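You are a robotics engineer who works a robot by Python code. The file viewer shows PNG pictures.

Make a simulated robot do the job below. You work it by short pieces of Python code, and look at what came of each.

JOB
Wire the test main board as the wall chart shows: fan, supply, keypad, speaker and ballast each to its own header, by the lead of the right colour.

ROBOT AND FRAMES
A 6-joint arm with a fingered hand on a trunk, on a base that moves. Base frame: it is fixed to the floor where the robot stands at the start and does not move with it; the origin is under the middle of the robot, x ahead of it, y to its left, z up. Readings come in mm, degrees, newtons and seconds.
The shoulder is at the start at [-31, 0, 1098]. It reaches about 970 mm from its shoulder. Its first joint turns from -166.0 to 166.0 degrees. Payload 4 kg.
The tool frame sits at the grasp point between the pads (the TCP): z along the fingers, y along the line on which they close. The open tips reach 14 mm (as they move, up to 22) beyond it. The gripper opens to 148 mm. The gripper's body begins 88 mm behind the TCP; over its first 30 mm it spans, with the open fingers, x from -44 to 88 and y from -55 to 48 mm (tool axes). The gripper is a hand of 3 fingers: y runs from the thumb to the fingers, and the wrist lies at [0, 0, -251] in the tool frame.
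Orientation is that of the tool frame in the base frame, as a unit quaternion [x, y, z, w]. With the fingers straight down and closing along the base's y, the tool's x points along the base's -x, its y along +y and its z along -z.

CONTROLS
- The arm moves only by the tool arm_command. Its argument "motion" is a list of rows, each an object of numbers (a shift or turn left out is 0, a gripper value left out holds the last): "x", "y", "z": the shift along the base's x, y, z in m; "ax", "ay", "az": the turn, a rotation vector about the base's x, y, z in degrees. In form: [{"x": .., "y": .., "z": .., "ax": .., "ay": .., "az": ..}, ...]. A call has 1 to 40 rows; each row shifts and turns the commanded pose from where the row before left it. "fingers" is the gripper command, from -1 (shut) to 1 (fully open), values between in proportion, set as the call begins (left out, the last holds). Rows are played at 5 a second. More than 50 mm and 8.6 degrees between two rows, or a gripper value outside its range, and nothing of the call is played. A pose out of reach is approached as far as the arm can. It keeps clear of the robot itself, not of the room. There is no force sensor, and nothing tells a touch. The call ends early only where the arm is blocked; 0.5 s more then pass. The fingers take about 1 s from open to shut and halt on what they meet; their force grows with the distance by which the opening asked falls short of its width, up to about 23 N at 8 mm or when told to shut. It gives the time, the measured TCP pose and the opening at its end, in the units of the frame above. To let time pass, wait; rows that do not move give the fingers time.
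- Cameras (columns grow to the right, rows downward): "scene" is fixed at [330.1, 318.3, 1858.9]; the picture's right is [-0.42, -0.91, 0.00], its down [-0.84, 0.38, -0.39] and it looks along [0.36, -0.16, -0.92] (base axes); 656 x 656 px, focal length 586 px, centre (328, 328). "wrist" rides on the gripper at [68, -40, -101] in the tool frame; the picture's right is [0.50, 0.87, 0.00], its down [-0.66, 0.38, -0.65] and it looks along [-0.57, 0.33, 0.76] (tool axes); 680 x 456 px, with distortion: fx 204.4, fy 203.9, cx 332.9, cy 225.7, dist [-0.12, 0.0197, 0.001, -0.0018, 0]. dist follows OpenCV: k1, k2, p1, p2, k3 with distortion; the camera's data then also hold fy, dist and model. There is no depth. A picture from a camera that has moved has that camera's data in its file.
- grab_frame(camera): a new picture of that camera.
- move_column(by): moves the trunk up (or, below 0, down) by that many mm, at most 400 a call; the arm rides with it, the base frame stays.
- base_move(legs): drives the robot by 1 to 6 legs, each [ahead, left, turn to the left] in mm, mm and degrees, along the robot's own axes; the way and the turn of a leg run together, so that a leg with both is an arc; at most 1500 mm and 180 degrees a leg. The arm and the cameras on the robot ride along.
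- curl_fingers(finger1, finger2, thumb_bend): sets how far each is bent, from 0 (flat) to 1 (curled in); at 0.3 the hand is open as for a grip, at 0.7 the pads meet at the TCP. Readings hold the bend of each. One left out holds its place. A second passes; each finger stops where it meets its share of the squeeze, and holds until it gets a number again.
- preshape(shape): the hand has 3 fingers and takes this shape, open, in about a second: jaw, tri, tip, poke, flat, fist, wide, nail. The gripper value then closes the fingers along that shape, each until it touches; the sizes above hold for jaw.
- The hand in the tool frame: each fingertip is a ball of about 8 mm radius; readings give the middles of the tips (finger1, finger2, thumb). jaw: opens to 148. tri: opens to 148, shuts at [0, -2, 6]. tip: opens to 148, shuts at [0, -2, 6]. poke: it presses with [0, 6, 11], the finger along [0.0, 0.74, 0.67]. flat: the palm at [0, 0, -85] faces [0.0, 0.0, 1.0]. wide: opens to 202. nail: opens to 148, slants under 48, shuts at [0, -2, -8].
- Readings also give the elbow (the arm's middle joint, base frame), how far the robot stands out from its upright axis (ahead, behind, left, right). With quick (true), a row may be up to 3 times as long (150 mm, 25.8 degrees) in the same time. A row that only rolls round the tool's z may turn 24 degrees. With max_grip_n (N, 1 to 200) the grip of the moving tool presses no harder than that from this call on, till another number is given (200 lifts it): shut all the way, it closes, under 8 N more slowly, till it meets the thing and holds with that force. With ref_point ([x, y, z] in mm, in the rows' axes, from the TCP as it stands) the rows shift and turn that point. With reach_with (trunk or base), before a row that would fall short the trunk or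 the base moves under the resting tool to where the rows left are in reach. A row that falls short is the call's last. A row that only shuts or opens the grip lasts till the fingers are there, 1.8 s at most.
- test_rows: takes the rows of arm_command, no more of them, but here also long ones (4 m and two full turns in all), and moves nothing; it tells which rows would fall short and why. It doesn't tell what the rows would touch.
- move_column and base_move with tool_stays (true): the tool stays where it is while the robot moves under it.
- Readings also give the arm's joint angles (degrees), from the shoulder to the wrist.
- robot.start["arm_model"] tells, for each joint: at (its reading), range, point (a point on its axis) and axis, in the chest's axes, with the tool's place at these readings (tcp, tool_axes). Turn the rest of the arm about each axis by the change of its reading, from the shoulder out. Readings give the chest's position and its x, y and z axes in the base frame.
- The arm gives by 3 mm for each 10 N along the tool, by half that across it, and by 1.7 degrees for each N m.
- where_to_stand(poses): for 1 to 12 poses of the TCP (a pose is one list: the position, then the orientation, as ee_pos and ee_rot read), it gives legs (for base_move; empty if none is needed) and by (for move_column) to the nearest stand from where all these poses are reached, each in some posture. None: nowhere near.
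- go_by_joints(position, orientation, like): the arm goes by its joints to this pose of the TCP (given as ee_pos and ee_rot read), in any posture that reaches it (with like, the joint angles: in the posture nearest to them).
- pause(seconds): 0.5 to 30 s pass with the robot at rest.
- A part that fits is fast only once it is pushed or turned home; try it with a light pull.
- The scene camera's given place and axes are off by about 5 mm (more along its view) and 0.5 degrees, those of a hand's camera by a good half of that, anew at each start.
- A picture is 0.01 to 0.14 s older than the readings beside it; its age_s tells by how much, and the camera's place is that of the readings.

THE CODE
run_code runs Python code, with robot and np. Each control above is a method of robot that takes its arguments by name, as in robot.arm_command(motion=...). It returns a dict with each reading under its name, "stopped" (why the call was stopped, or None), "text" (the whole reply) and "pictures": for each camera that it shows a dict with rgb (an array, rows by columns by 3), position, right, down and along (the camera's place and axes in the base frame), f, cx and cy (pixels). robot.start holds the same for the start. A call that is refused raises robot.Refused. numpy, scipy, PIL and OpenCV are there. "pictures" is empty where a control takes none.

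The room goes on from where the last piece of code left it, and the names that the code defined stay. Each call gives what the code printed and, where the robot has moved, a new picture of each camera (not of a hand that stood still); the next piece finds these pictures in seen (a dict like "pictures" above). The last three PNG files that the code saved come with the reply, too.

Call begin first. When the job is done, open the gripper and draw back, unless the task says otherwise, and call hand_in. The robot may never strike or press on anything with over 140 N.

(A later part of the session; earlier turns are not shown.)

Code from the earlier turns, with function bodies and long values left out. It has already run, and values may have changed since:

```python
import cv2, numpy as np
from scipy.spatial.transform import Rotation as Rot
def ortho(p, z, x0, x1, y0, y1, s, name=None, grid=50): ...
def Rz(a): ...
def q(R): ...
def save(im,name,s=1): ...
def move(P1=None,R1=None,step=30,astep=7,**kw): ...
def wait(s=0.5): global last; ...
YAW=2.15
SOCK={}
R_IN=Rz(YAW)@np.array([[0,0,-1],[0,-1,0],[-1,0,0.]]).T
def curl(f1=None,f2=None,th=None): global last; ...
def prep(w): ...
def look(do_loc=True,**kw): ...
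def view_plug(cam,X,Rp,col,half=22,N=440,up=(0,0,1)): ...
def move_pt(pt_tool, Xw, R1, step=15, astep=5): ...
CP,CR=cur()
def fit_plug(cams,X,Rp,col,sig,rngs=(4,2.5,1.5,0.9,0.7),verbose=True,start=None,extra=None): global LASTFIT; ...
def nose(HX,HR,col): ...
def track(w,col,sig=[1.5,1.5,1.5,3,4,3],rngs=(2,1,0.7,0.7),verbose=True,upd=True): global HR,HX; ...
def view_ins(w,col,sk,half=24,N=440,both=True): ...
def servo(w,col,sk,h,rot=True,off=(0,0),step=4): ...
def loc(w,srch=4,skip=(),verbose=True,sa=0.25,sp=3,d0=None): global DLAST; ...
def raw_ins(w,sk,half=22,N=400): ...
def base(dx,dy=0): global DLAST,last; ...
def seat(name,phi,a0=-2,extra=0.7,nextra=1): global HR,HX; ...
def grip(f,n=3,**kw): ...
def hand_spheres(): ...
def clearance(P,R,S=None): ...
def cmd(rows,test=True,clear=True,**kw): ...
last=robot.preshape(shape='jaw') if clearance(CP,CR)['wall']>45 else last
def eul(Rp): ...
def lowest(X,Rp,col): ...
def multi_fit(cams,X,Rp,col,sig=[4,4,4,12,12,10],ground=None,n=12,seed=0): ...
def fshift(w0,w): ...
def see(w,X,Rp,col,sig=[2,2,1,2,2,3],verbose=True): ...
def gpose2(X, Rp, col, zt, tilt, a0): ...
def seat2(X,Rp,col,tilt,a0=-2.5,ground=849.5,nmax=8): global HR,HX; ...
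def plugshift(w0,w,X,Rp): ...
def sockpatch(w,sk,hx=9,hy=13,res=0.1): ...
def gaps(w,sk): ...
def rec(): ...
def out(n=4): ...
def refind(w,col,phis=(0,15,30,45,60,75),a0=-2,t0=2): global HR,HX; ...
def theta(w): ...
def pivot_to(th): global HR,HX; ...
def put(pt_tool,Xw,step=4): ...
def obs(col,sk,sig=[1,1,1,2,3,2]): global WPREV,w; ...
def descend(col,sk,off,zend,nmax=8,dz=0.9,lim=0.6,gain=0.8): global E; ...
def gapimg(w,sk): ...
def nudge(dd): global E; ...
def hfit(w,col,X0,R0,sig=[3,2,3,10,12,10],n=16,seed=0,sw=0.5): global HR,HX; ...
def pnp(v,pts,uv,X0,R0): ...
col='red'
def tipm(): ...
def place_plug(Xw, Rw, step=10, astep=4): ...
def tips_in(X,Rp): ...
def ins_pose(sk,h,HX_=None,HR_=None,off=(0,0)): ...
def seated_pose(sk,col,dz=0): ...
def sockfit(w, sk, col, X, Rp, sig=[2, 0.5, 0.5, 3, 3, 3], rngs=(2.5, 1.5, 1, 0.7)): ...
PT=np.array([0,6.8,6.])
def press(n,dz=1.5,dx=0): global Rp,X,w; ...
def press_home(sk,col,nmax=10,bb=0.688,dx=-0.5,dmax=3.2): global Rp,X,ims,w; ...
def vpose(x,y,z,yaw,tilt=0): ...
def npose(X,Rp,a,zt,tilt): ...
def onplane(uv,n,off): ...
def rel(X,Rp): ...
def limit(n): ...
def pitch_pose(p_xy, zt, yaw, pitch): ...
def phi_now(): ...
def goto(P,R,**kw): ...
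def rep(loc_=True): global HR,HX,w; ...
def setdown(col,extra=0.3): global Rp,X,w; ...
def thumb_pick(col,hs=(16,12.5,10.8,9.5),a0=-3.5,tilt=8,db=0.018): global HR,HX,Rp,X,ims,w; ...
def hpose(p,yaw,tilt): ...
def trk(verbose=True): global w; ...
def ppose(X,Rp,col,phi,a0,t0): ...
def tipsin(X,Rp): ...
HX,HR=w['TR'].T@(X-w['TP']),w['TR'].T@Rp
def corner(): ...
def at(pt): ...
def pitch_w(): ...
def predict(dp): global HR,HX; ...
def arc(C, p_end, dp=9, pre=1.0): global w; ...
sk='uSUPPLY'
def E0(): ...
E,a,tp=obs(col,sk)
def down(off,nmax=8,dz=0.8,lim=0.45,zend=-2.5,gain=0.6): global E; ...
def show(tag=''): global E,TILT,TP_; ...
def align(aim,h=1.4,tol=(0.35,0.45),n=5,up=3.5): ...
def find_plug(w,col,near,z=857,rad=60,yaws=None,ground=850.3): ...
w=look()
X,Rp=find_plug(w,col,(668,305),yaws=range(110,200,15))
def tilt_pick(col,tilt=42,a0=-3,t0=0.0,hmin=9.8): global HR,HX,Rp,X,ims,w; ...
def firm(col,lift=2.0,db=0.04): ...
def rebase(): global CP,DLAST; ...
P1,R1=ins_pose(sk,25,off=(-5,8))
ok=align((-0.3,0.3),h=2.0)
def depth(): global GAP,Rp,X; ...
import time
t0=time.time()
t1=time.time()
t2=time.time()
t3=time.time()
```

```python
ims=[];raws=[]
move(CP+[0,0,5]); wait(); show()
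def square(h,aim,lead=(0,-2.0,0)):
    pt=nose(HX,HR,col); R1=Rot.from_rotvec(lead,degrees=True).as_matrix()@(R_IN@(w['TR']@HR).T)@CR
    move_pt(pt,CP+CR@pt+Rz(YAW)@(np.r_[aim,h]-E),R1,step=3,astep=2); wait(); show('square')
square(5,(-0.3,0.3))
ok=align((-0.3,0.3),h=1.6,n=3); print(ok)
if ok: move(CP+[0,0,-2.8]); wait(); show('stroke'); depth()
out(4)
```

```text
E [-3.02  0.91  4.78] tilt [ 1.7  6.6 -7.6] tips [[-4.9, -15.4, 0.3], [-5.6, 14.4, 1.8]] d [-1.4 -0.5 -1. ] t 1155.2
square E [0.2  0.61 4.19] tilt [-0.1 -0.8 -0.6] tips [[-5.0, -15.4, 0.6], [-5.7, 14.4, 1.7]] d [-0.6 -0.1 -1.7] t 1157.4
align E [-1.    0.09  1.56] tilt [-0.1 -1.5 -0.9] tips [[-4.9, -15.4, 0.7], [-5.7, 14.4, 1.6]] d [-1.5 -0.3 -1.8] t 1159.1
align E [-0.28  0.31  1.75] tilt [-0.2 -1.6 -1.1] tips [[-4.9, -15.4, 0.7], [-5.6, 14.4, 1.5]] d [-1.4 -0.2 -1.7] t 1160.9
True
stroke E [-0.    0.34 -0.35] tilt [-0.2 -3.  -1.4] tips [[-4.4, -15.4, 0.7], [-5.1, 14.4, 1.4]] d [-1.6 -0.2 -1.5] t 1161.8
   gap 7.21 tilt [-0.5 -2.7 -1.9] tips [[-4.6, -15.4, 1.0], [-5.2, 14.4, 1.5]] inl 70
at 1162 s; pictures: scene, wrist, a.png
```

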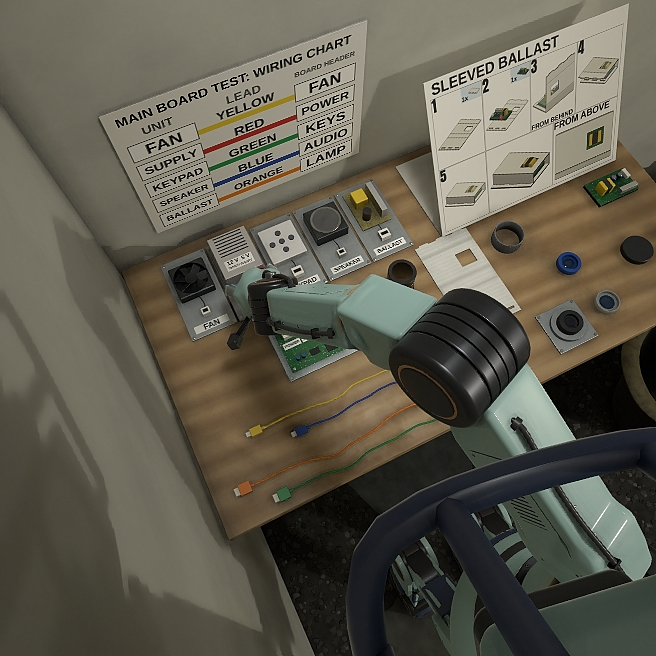

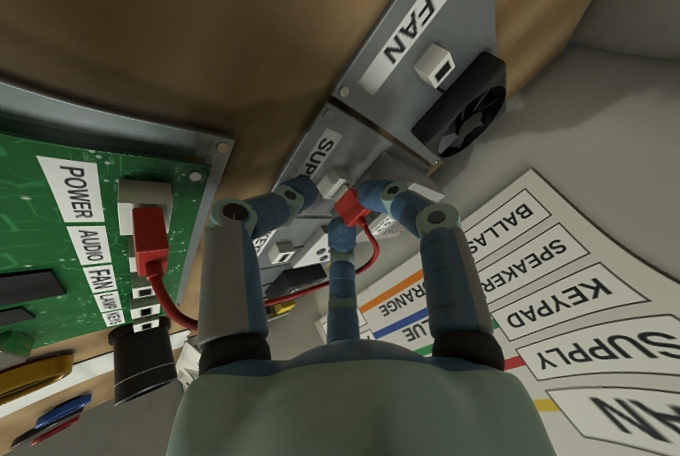

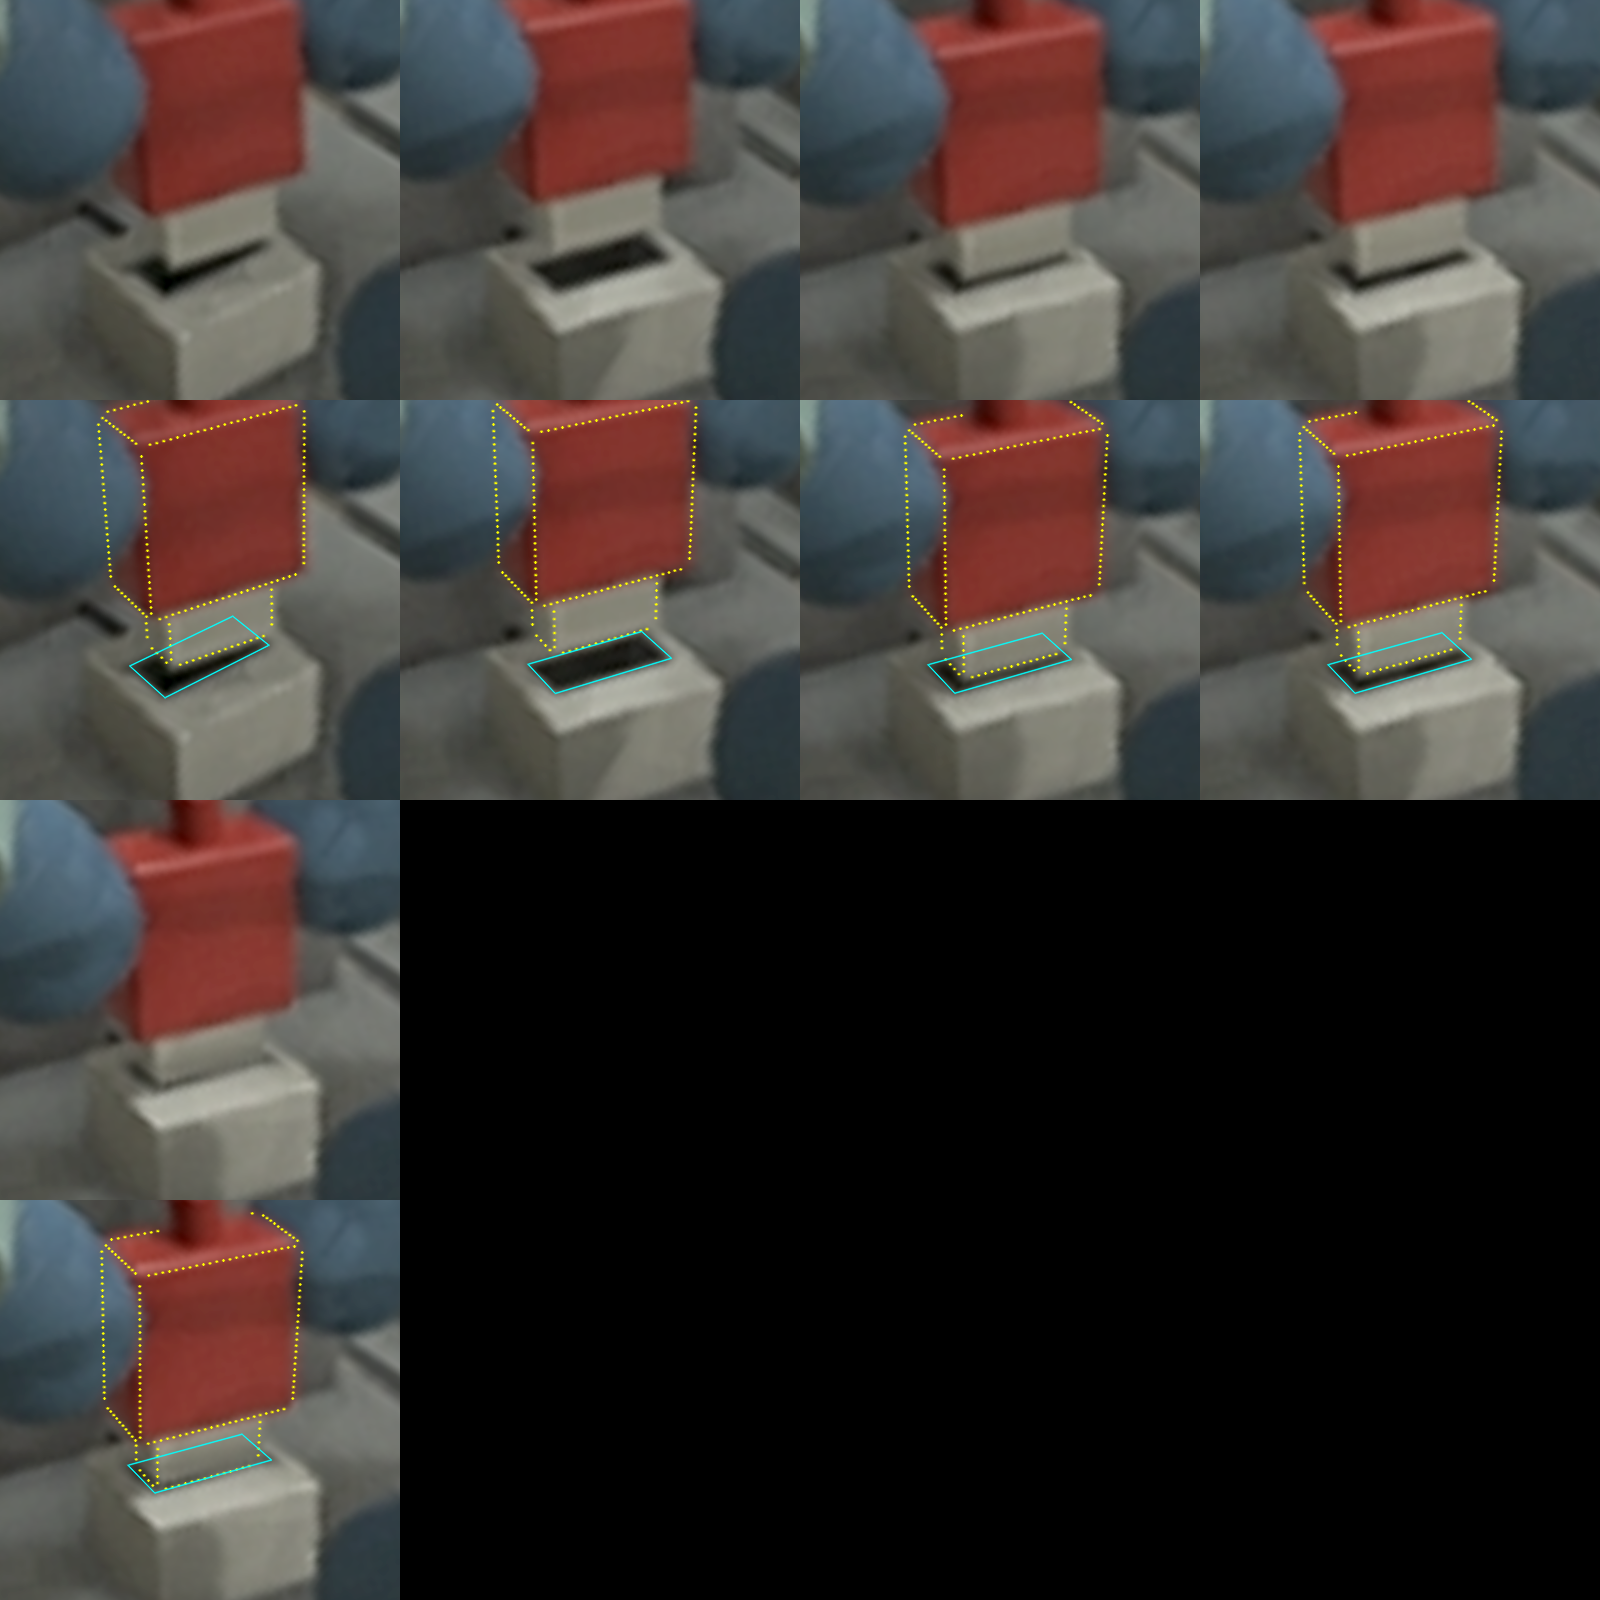

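```python
def push_in(gend=3.0,nmax=8,dz=1.3,bias=(0.0,0.0)):
    g,a=depth(); hist=[g]
    for i in range(nmax):
        move(CP+[np.clip(-0.2*a[1],-1,1)+bias[0],np.clip(0.2*a[0],-1,1)+bias[1],-dz]); wait(); show(); g,a=depth(); hist.append(g)
        tp=np.array(tipsin(X,Rp))
        if g<gend: print('deep enough'); return True
        if np.abs(tp[:,2]).max()>4.6: print('slipping'); return False
        if len(hist)>4 and hist[-5]-g<0.9: print('no progress'); return False
    return False
ims=[];raws=[]
push_in(3.0,7); out(4)
```

```text
gap 7.21 tilt [-0.5 -2.7 -1.9] tips [[-4.6, -15.4, 1.0], [-5.2, 14.4, 1.5]] inl 70
 E [ 0.12  0.18 -0.68] tilt [ 0.3 -2.1 -1.6] tips [[-3.9, -15.3, 0.7], [-4.8, 14.4, 1.2]] d [-1.5 -0.5 -0.9] t 1162.7
   gap 6.94 tilt [ 0.3 -1.7 -1.9] tips [[-4.0, -15.4, 0.9], [-4.9, 14.4, 1.3]] inl 75
 E [-0.1   0.3  -0.69] tilt [ 0.6 -2.2 -1.5] tips [[-3.3, -15.3, 0.7], [-4.4, 14.3, -0.3]] d [-2.1 -0.6 -0.2] t 1163.7
   gap 6.77 tilt [ 0.4 -1.6 -1.7] tips [[-3.6, -15.5, 1.1], [-4.6, 14.2, 0.1]] inl 75
 E [ 0.1   0.24 -0.76] tilt [ 0.5 -1.7 -1.2] tips [[-3.2, -15.2, 0.4], [-4.2, 14.5, -0.3]] d [-1.9 -0.8  0.9] t 1164.5
   gap 6.88 tilt [ 0.5 -1.3 -1.5] tips [[-3.3, -15.3, 0.6], [-4.3, 14.3, -0.3]] inl 71
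off by [-2.6 -2.3  2.6 -0.  -0.4  0.2]
 E [ 0.49  0.4  -1.61] tilt [-0.1 -0.3 -0.2] tips [[-3.1, -14.6, -0.1], [-3.4, 14.1, 0.5]] d [-1.8 -0.2  0.6] t 1165.5
   gap 6.13 tilt [-0.8  0.2 -0.8] tips [[-3.2, -14.6, -0.1], [-3.2, 14.1, 0.3]] inl 73
off by [-2.7 -2.1  3.4 -0.  -0.4  0.2]
 E [ 0.38  0.49 -2.02] tilt [ 0.3 -0.2 -0. ] tips [[-2.9, -14.6, -0.2], [-4.1, 14.5, 0.4]] d [-1.9 -0.1  1.4] t 1166.4
   gap 5.69 tilt [-0.6  0.3 -0.8] tips [[-3.1, -14.6, 0.0], [-3.9, 14.6, 0.2]] inl 72
 E [ 0.11  0.63 -2.4 ] tilt [0.2 0.7 0.7] tips [[-1.6, -15.7, 0.2], [-3.5, 14.7, 0.6]] d [-1.8  0.1  1.7] t 1167.4
   gap 5.07 tilt [-0.6  1.7  0.2] tips [[-2.0, -15.9, 0.7], [-3.6, 14.5, 0.9]] inl 78
off by [-3.2 -1.4  3.1  0.2 -0.5  0.2]
 E [ 0.45  0.48 -2.74] tilt [0.2 1.4 1.1] tips [[-2.3, -14.8, 0.3], [-3.0, 14.6, 1.2]] d [-1.4  0.1  2.1] t 1168.3
   gap 4.96 tilt [-0.6  1.9  0.4] tips [[-2.5, -14.8, 0.4], [-2.8, 14.6, 0.9]] inl 77
at 1168 s; pictures: scene, wrist, a.png
```

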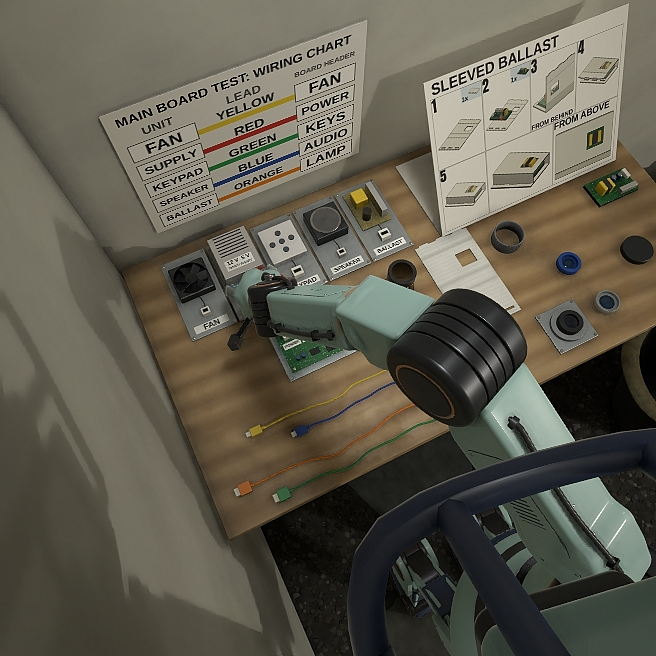

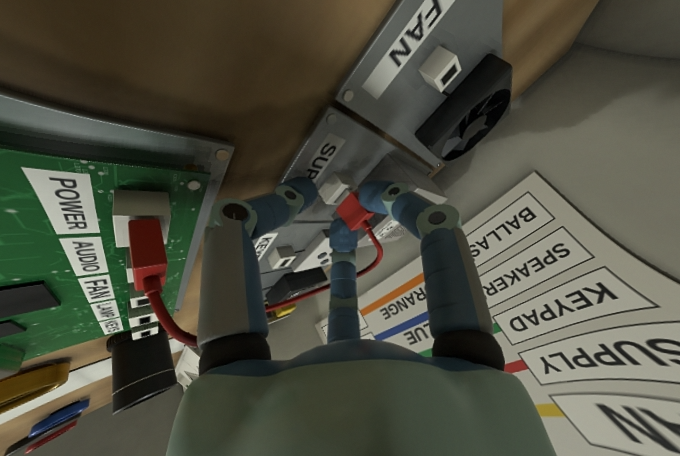

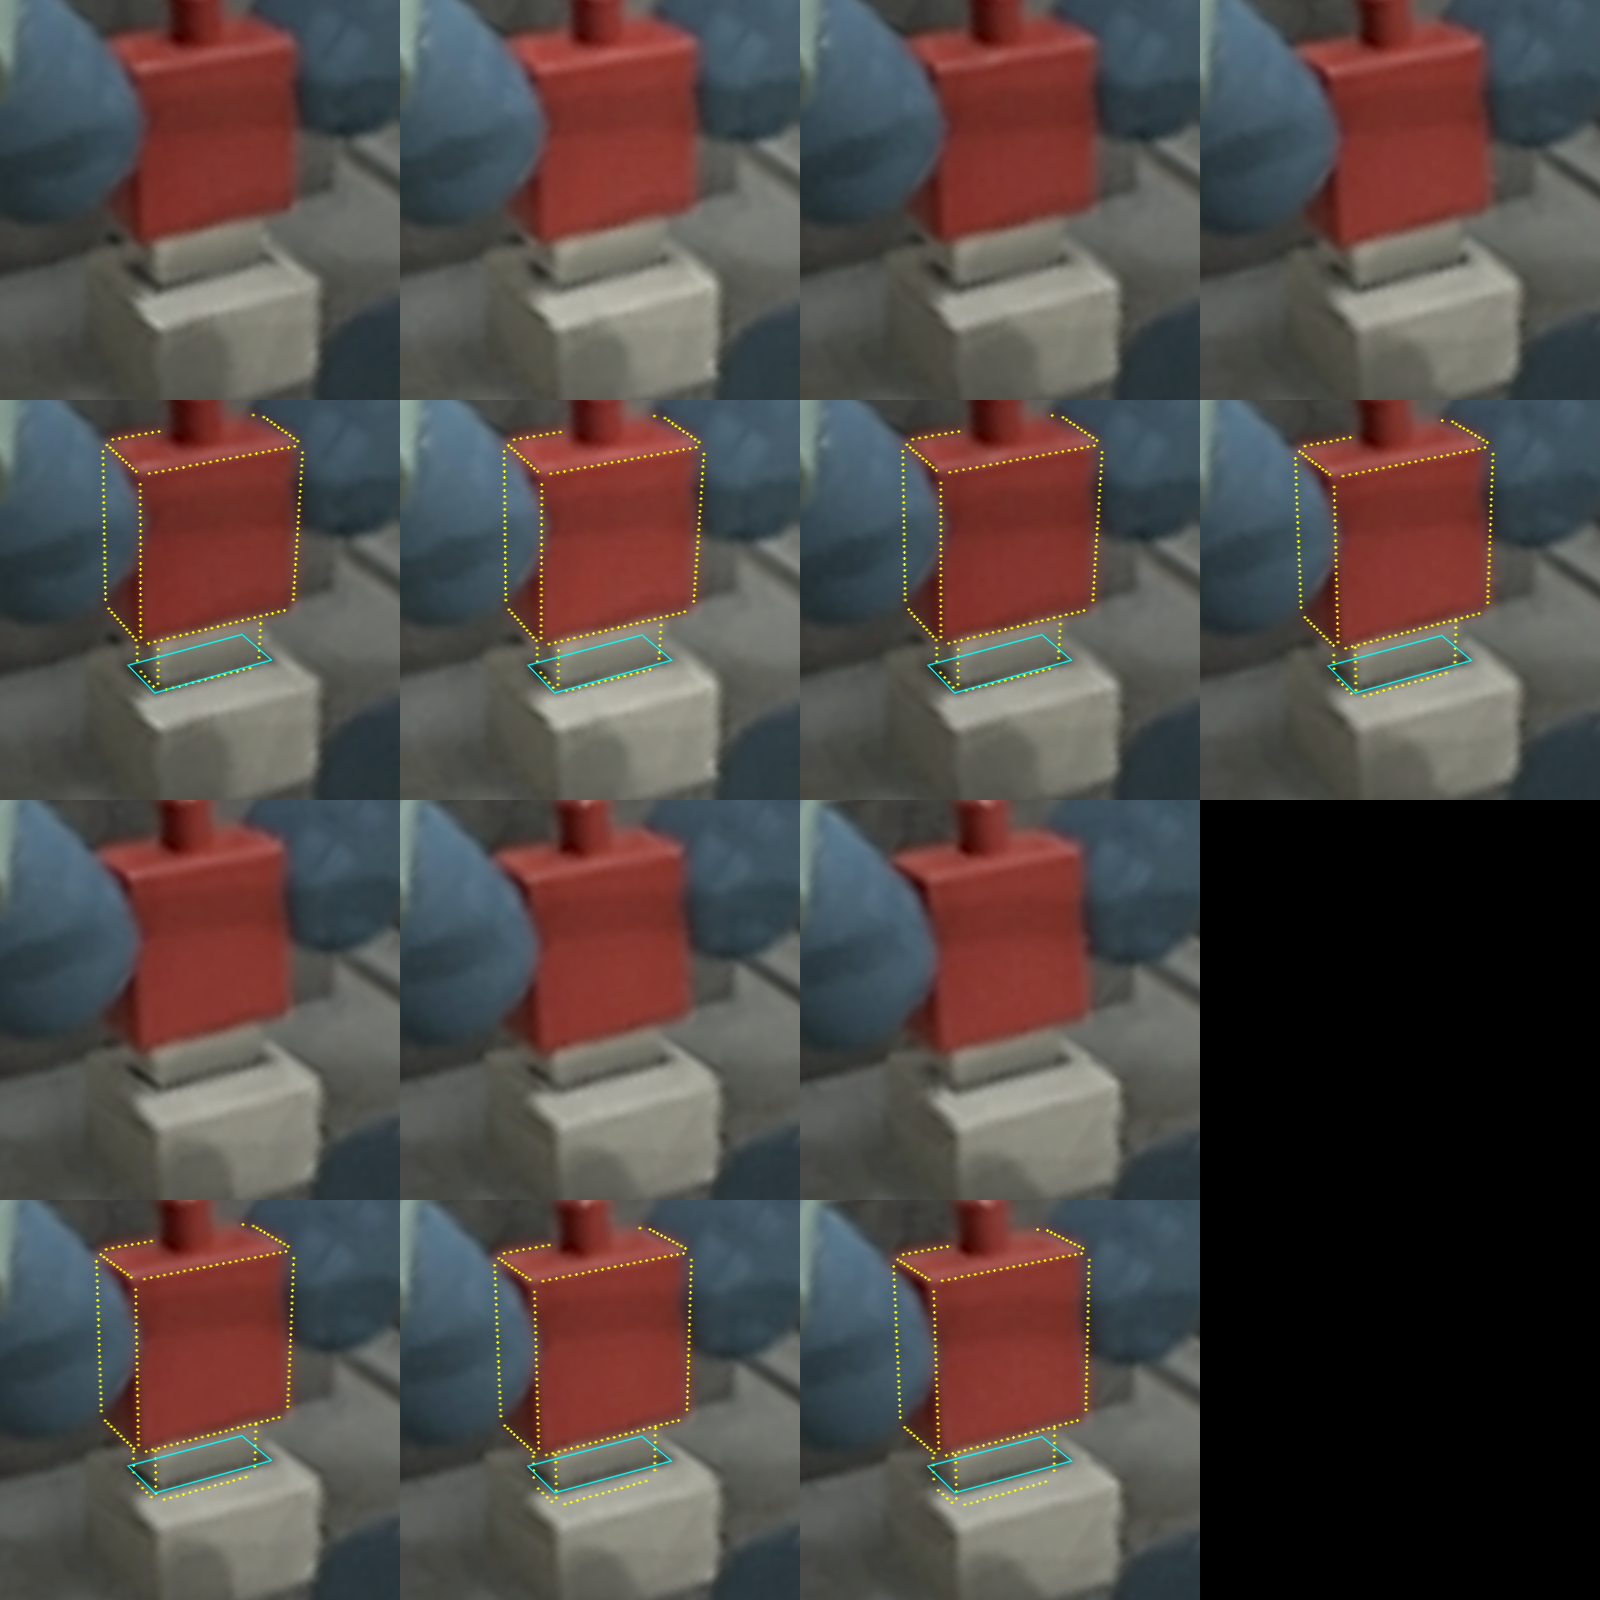

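```python
ims=[];raws=[]
push_in(3.3,4,dz=1.2); out(4)
```

```text
gap 4.96 tilt [-0.6  1.9  0.4] tips [[-2.5, -14.8, 0.4], [-2.8, 14.6, 0.9]] inl 77
 E [ 0.72  0.26 -3.81] tilt [-0.2  1.8  0.8] tips [[-1.2, -14.8, 0.2], [0.1, 14.0, 2.0]] d [-0.4  0.2  1. ] t 1169.3
   gap 4.24 tilt [-0.8  1.5 -0.6] tips [[-1.1, -14.7, -0.2], [0.5, 14.2, 1.0]] inl 72
off by [-0.3 -0.5  4.7  0.1 -0.4  0.2]
 E [ 0.57  0.29 -3.69] tilt [ 0.   1.1 -0.1] tips [[-0.9, -14.7, 0.3], [0.2, 14.2, 1.8]] d [-0.4  0.2  2.1] t 1170.1
   gap 4.20 tilt [-0.4  1.2 -1. ] tips [[-0.9, -14.6, 0.2], [0.5, 14.3, 1.2]] inl 70
off by [-0.4 -0.5  5.6  0.2 -0.5  0.1]
 E [ 0.58  0.05 -3.73] tilt [-0.3  0.9 -0.4] tips [[-0.7, -14.8, 0.7], [-0.9, 14.8, 0.9]] d [-0.6  0.2  3. ] t 1171.1
   gap 4.24 tilt [-0.6  0.7 -0.7] tips [[-0.6, -14.6, 0.3], [-0.6, 15.0, 0.3]] inl 71
off by [-0.  -1.8  4.7  0.2 -0.5  0.2]
 E [ 0.71  0.04 -3.9 ] tilt [ 0.1  0.8 -0.7] tips [[-0.3, -14.2, 0.1], [-0.8, 14.8, 1.3]] d [-0.9  0.2  3.7] t 1172.1
   gap 4.08 tilt [-0.2  0.8 -0.8] tips [[-0.1, -14.0, -0.4], [-0.4, 15.0, 0.7]] inl 69
no progress
at 1172 s; pictures: scene, wrist, a.png
```

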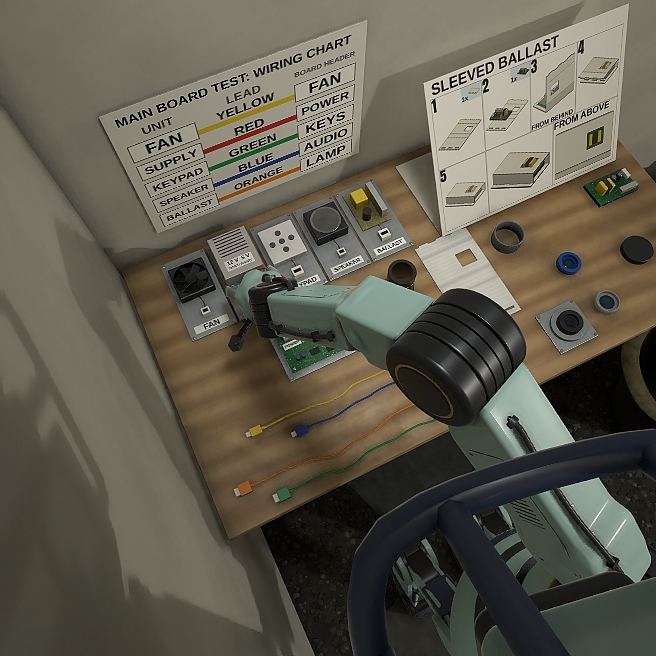

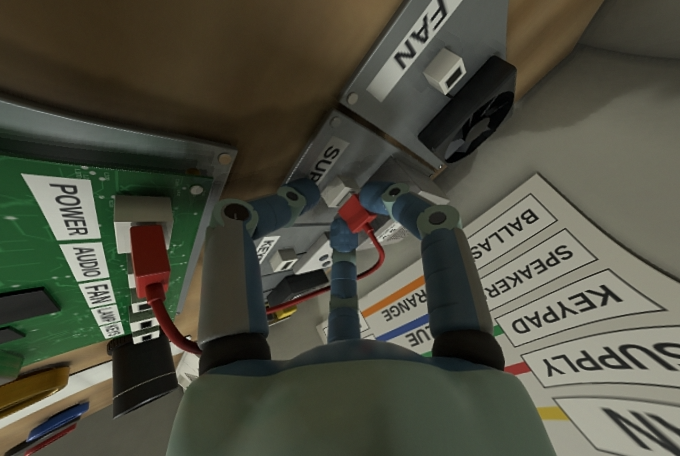

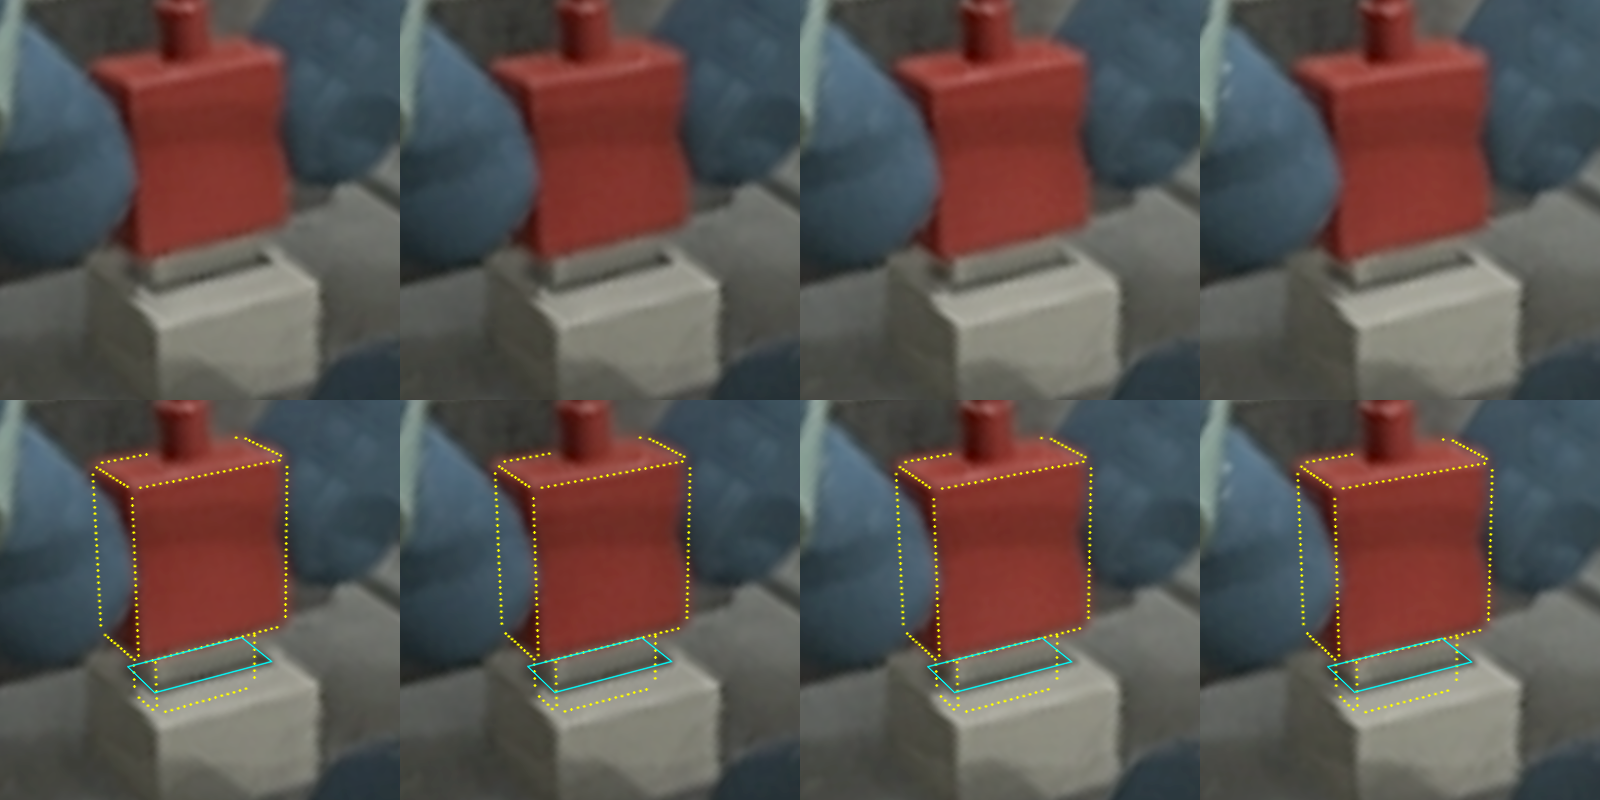

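```python
ims=[];raws=[]
move(CP+[0,0,5.0]); wait(); show(); depth()
curl(0.645,0.645,0.6); curl(0.6,0.6,0.6); wait(); move(CP+[0,0,6],step=3); wait(); w=look()
X,Rp,gap,a=sockfit(w,sk,col,X,Rp,sig=[3,2,2,6,6,4]); print(gap,a,LASTFIT['inl'])
save(view_plug(w['cam'],X,Rp,col,28,500),'b.png')
```

```text
E [ 0.56  0.07 -3.8 ] tilt [-0.2 -0.1 -0.9] tips [[-0.5, -15.2, 1.1], [-1.0, 14.8, 0.9]] d [-0.7  0.2 -0.1] t 1173.0
   gap 4.07 tilt [-0.4 -0.  -1. ] tips [[-0.4, -15.0, 0.8], [-0.8, 15.0, 0.6]] inl 72
loc [-1.51 -1.13 -1.45 -0.01 -0.09  0.21] inl 39 / 47 med 0.18
4.30794996375182 [10.75 -3.02 -0.2 ] 100
at 1180 s; pictures: scene, wrist, b.png
```

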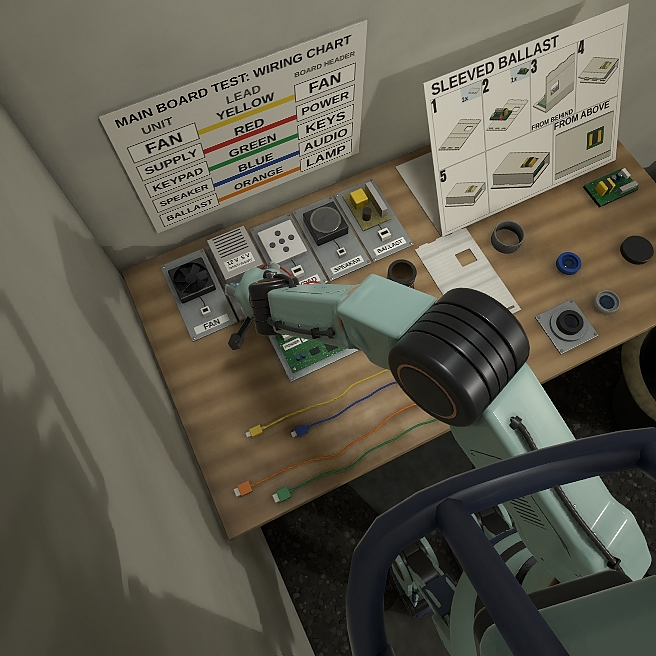

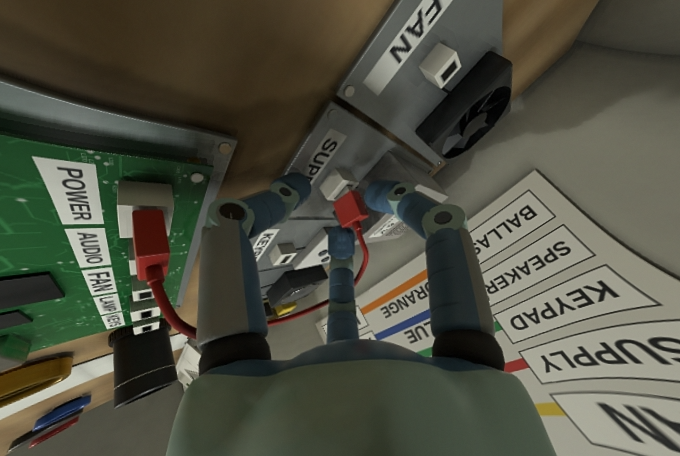

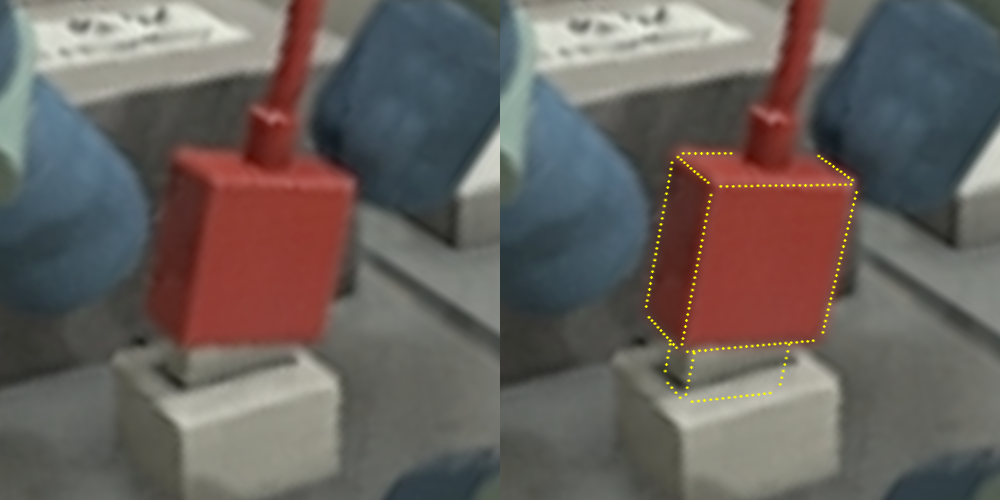

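```python
w=look(verbose=False); X,Rp,gap,a=sockfit(w,sk,col,X,Rp,sig=[2,1,1,3,3,3]); print(gap,a,LASTFIT['inl'],X-SOCK[sk], PT, last['bend'])
print(tipsin(X,Rp), Rot.from_matrix(w['TR']).as_euler('ZYX',degrees=True), last['joint angles'])
save(np.hstack([raw_ins(w,sk,35,500),view_plug(w['cam'],X,Rp,col,30,500)]),'a.png'); save(w['rgb'],'b.png')
s=robot.grab_frame(camera='scene')['pictures']['scene']; save(ortho(s,857,430,950,-150,460,1.6),'c.png')
```

```text
4.270434974560612 [11.31 -3.07 -0.76] 103 [-0.8  -3.17 14.24] [0.  6.8 6. ] [0.6, 0.61, 0.59]
[[-2.9, -20.6, -2.1], [-11.1, 17.9, -4.2]] [ 95.97   3.27 145.4 ] [-22.5, 38.1, 0.0, 92.5, -62.6, 17.0, 72.0]
at 1186 s; pictures: a.png, b.png, c.png
```

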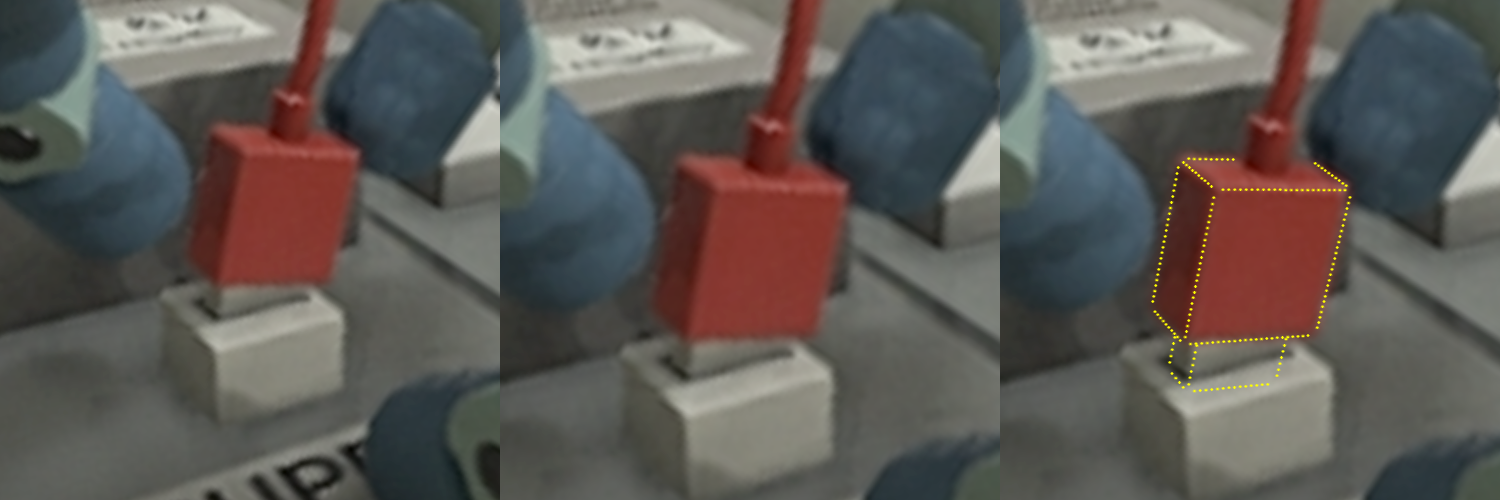

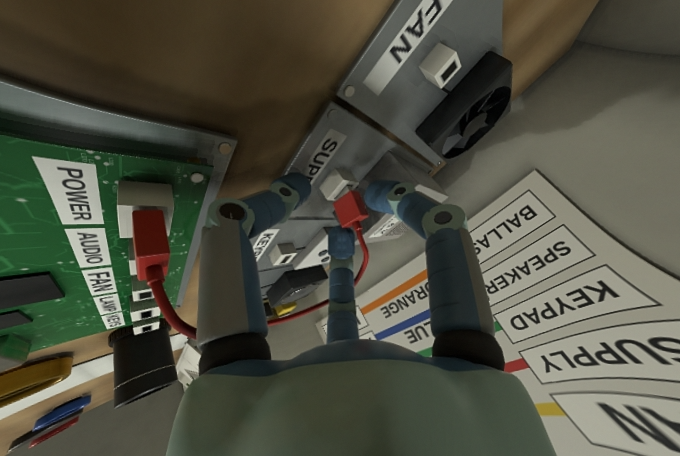

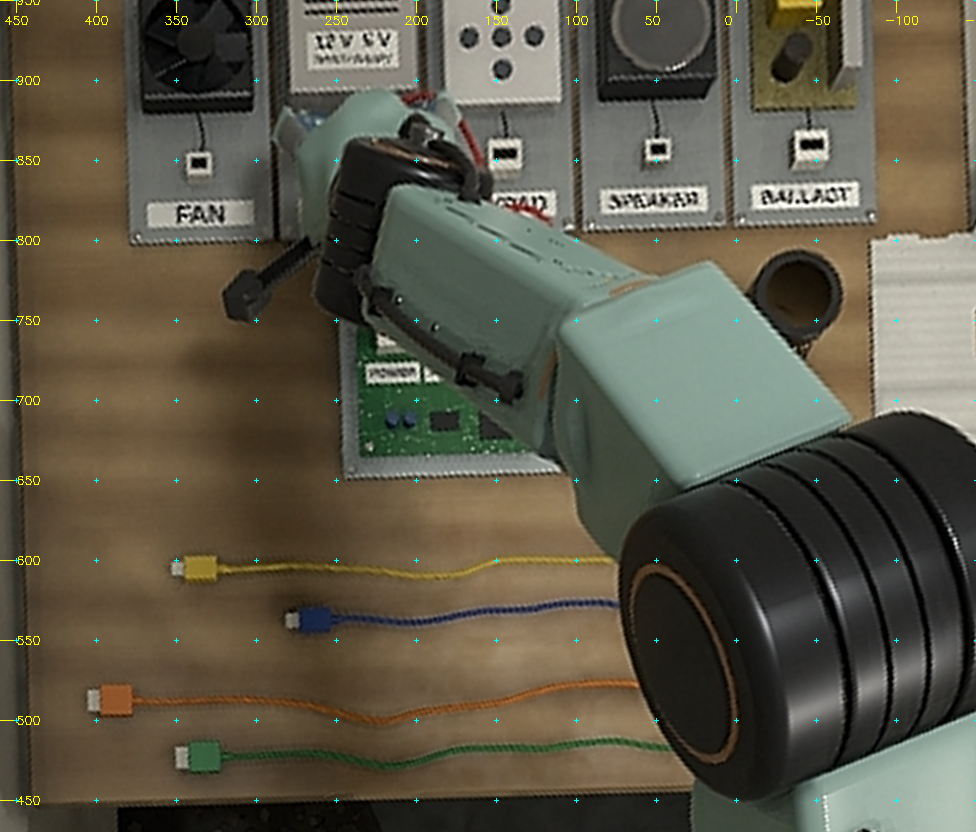

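```python
press_home(sk,col)
```

```text
[0.68, 0.68, 0.6] [[9.7, 6.9, 5.1], [-11.0, 6.0, 5.7]] [-0.9 -1.1 10.7]
gap 4.33 tilt [8.  1.  1.1] inl 80 d [-0.9 -0.3  0.1]
off by [-2.3 -2.3  2.7  0.1 -0.4  0.2]
gap 4.14 tilt [9.  2.6 0.7] inl 79 d [-1.8 -0.4  0.5]
off by [-1.1 -2.4  3.4  0.1 -0.4  0.2]
gap 3.36 tilt [9.2 5.6 1.1] inl 81 d [-1.1 -0.6  0.2]
off by [-2.6  0.2  3.9  0.3 -0.5  0.3]
gap 2.83 tilt [12.2  5.1  1.9] inl 71 d [-1.7 -0.5  0.6]
gap 2.80 tilt [13.7  3.5  1.2] inl 90 d [-0.2 -2.1  1.8]
gap 0.35 tilt [10.7  6.6  0.7] inl 37 d [0.  1.  1.4]
off by [-0.5  0.6  5.3  0.4 -0.6  0.3]
gap -1.07 tilt [6.8 2.6 1.2] inl 61 d [-0.4  1.5  2.6]
released: gap 0.66 [ 7.3 -1.7  0.6]
at 1213 s; pictures: scene, wrist, a.png
```

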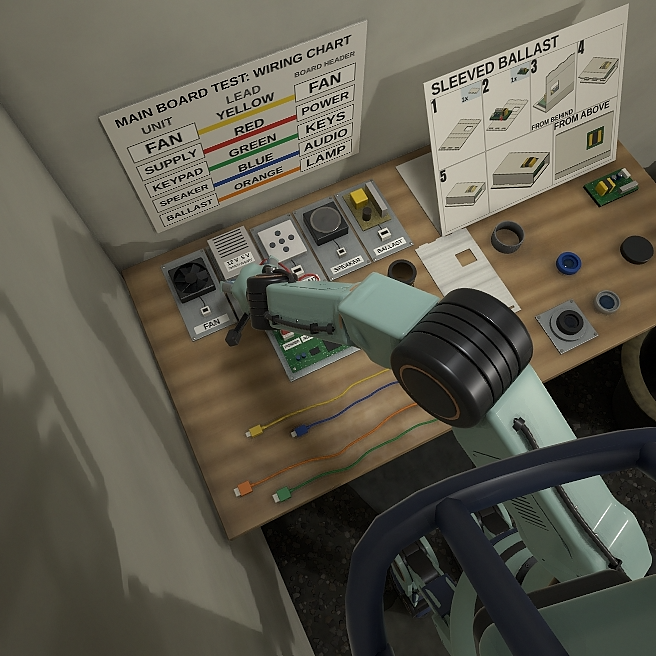

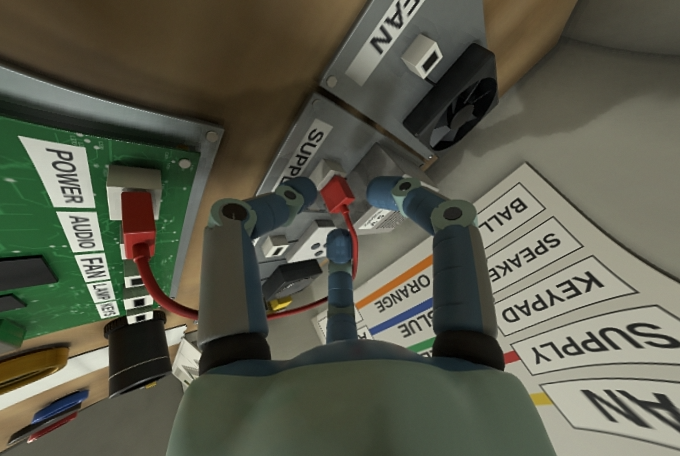

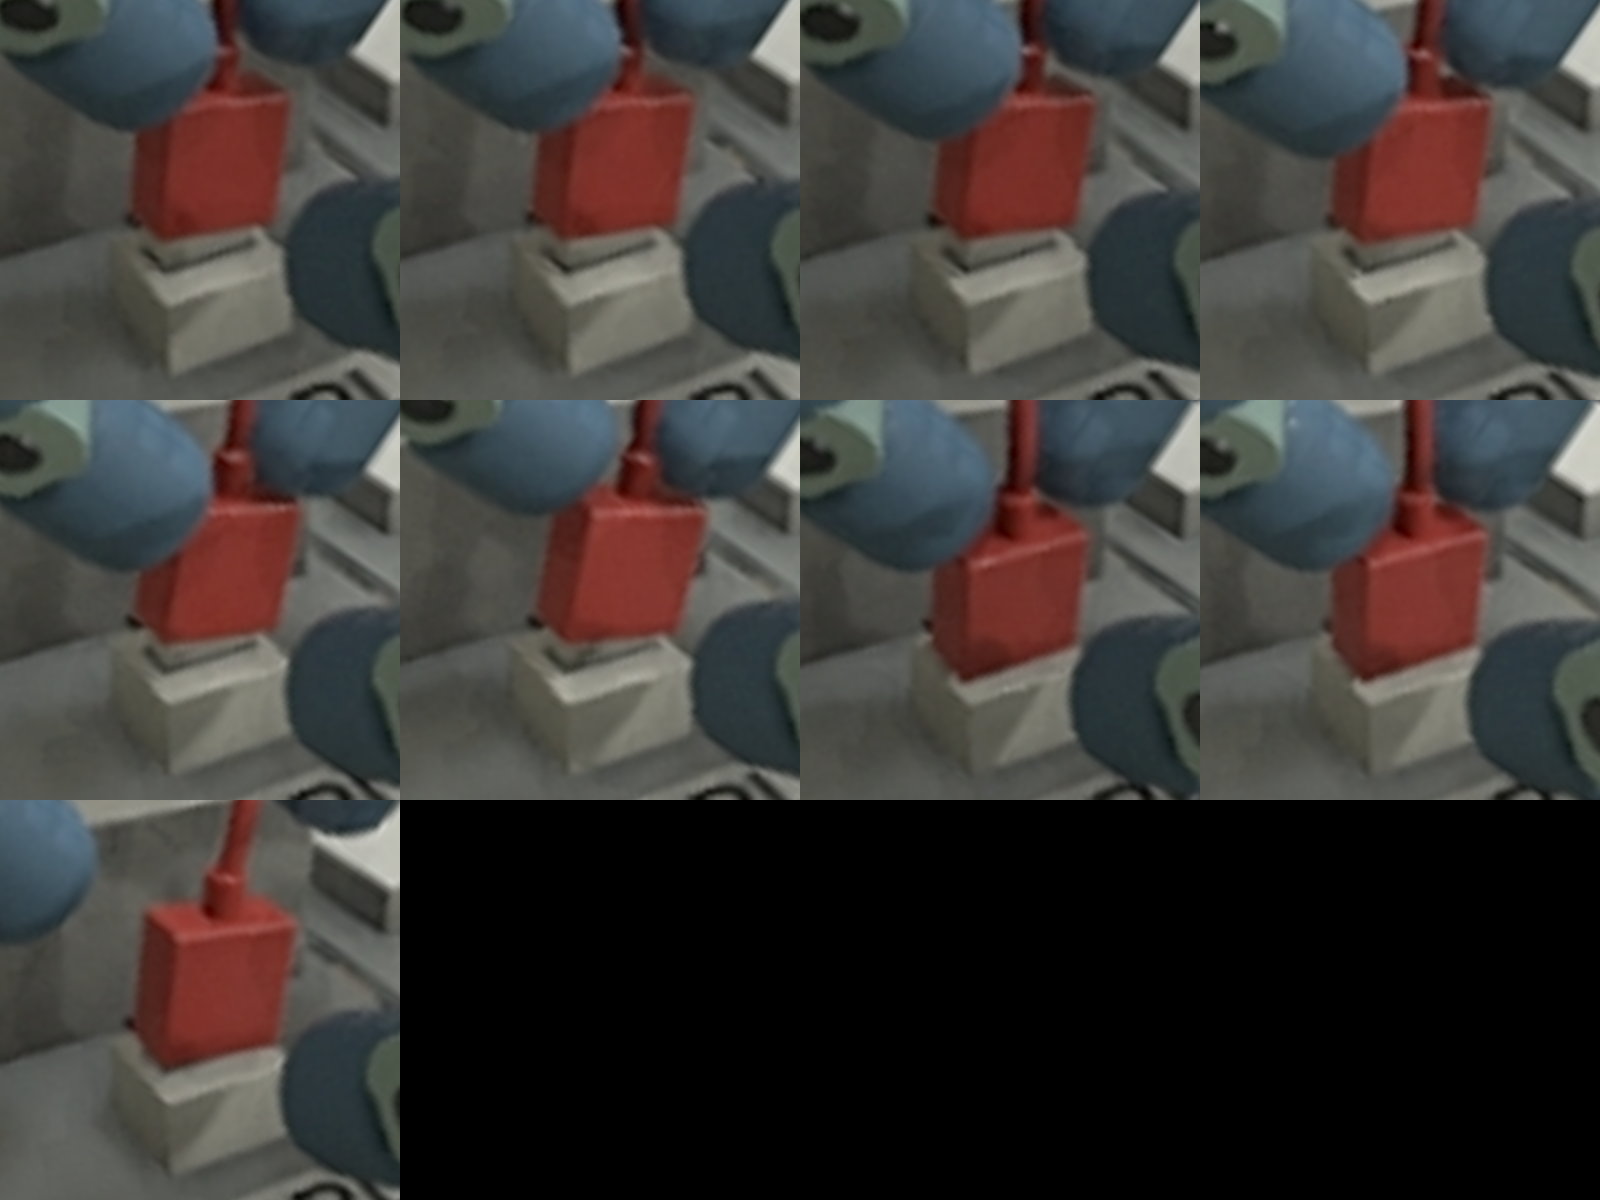

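```python
ims=[]
for d in ([-12,3,12],[-20,10,25],[-25,15,40]):
    move(CP+d,step=12); wait(); w=look(verbose=False); ims.append(w['rgb'])
X,Rp,gap,a=sockfit(w,sk,col,X,Rp,sig=[2,1,1,3,3,3]); print(gap,a)
save(np.vstack(ims),'a.png')
```

```text
off by [ 0.1 -4.8  0.2 -0.2 -0.2  0.1]
0.7666438155091093 [ 4.77 -2.23  0.38]
at 1218 s; pictures: scene, wrist, a.png
```

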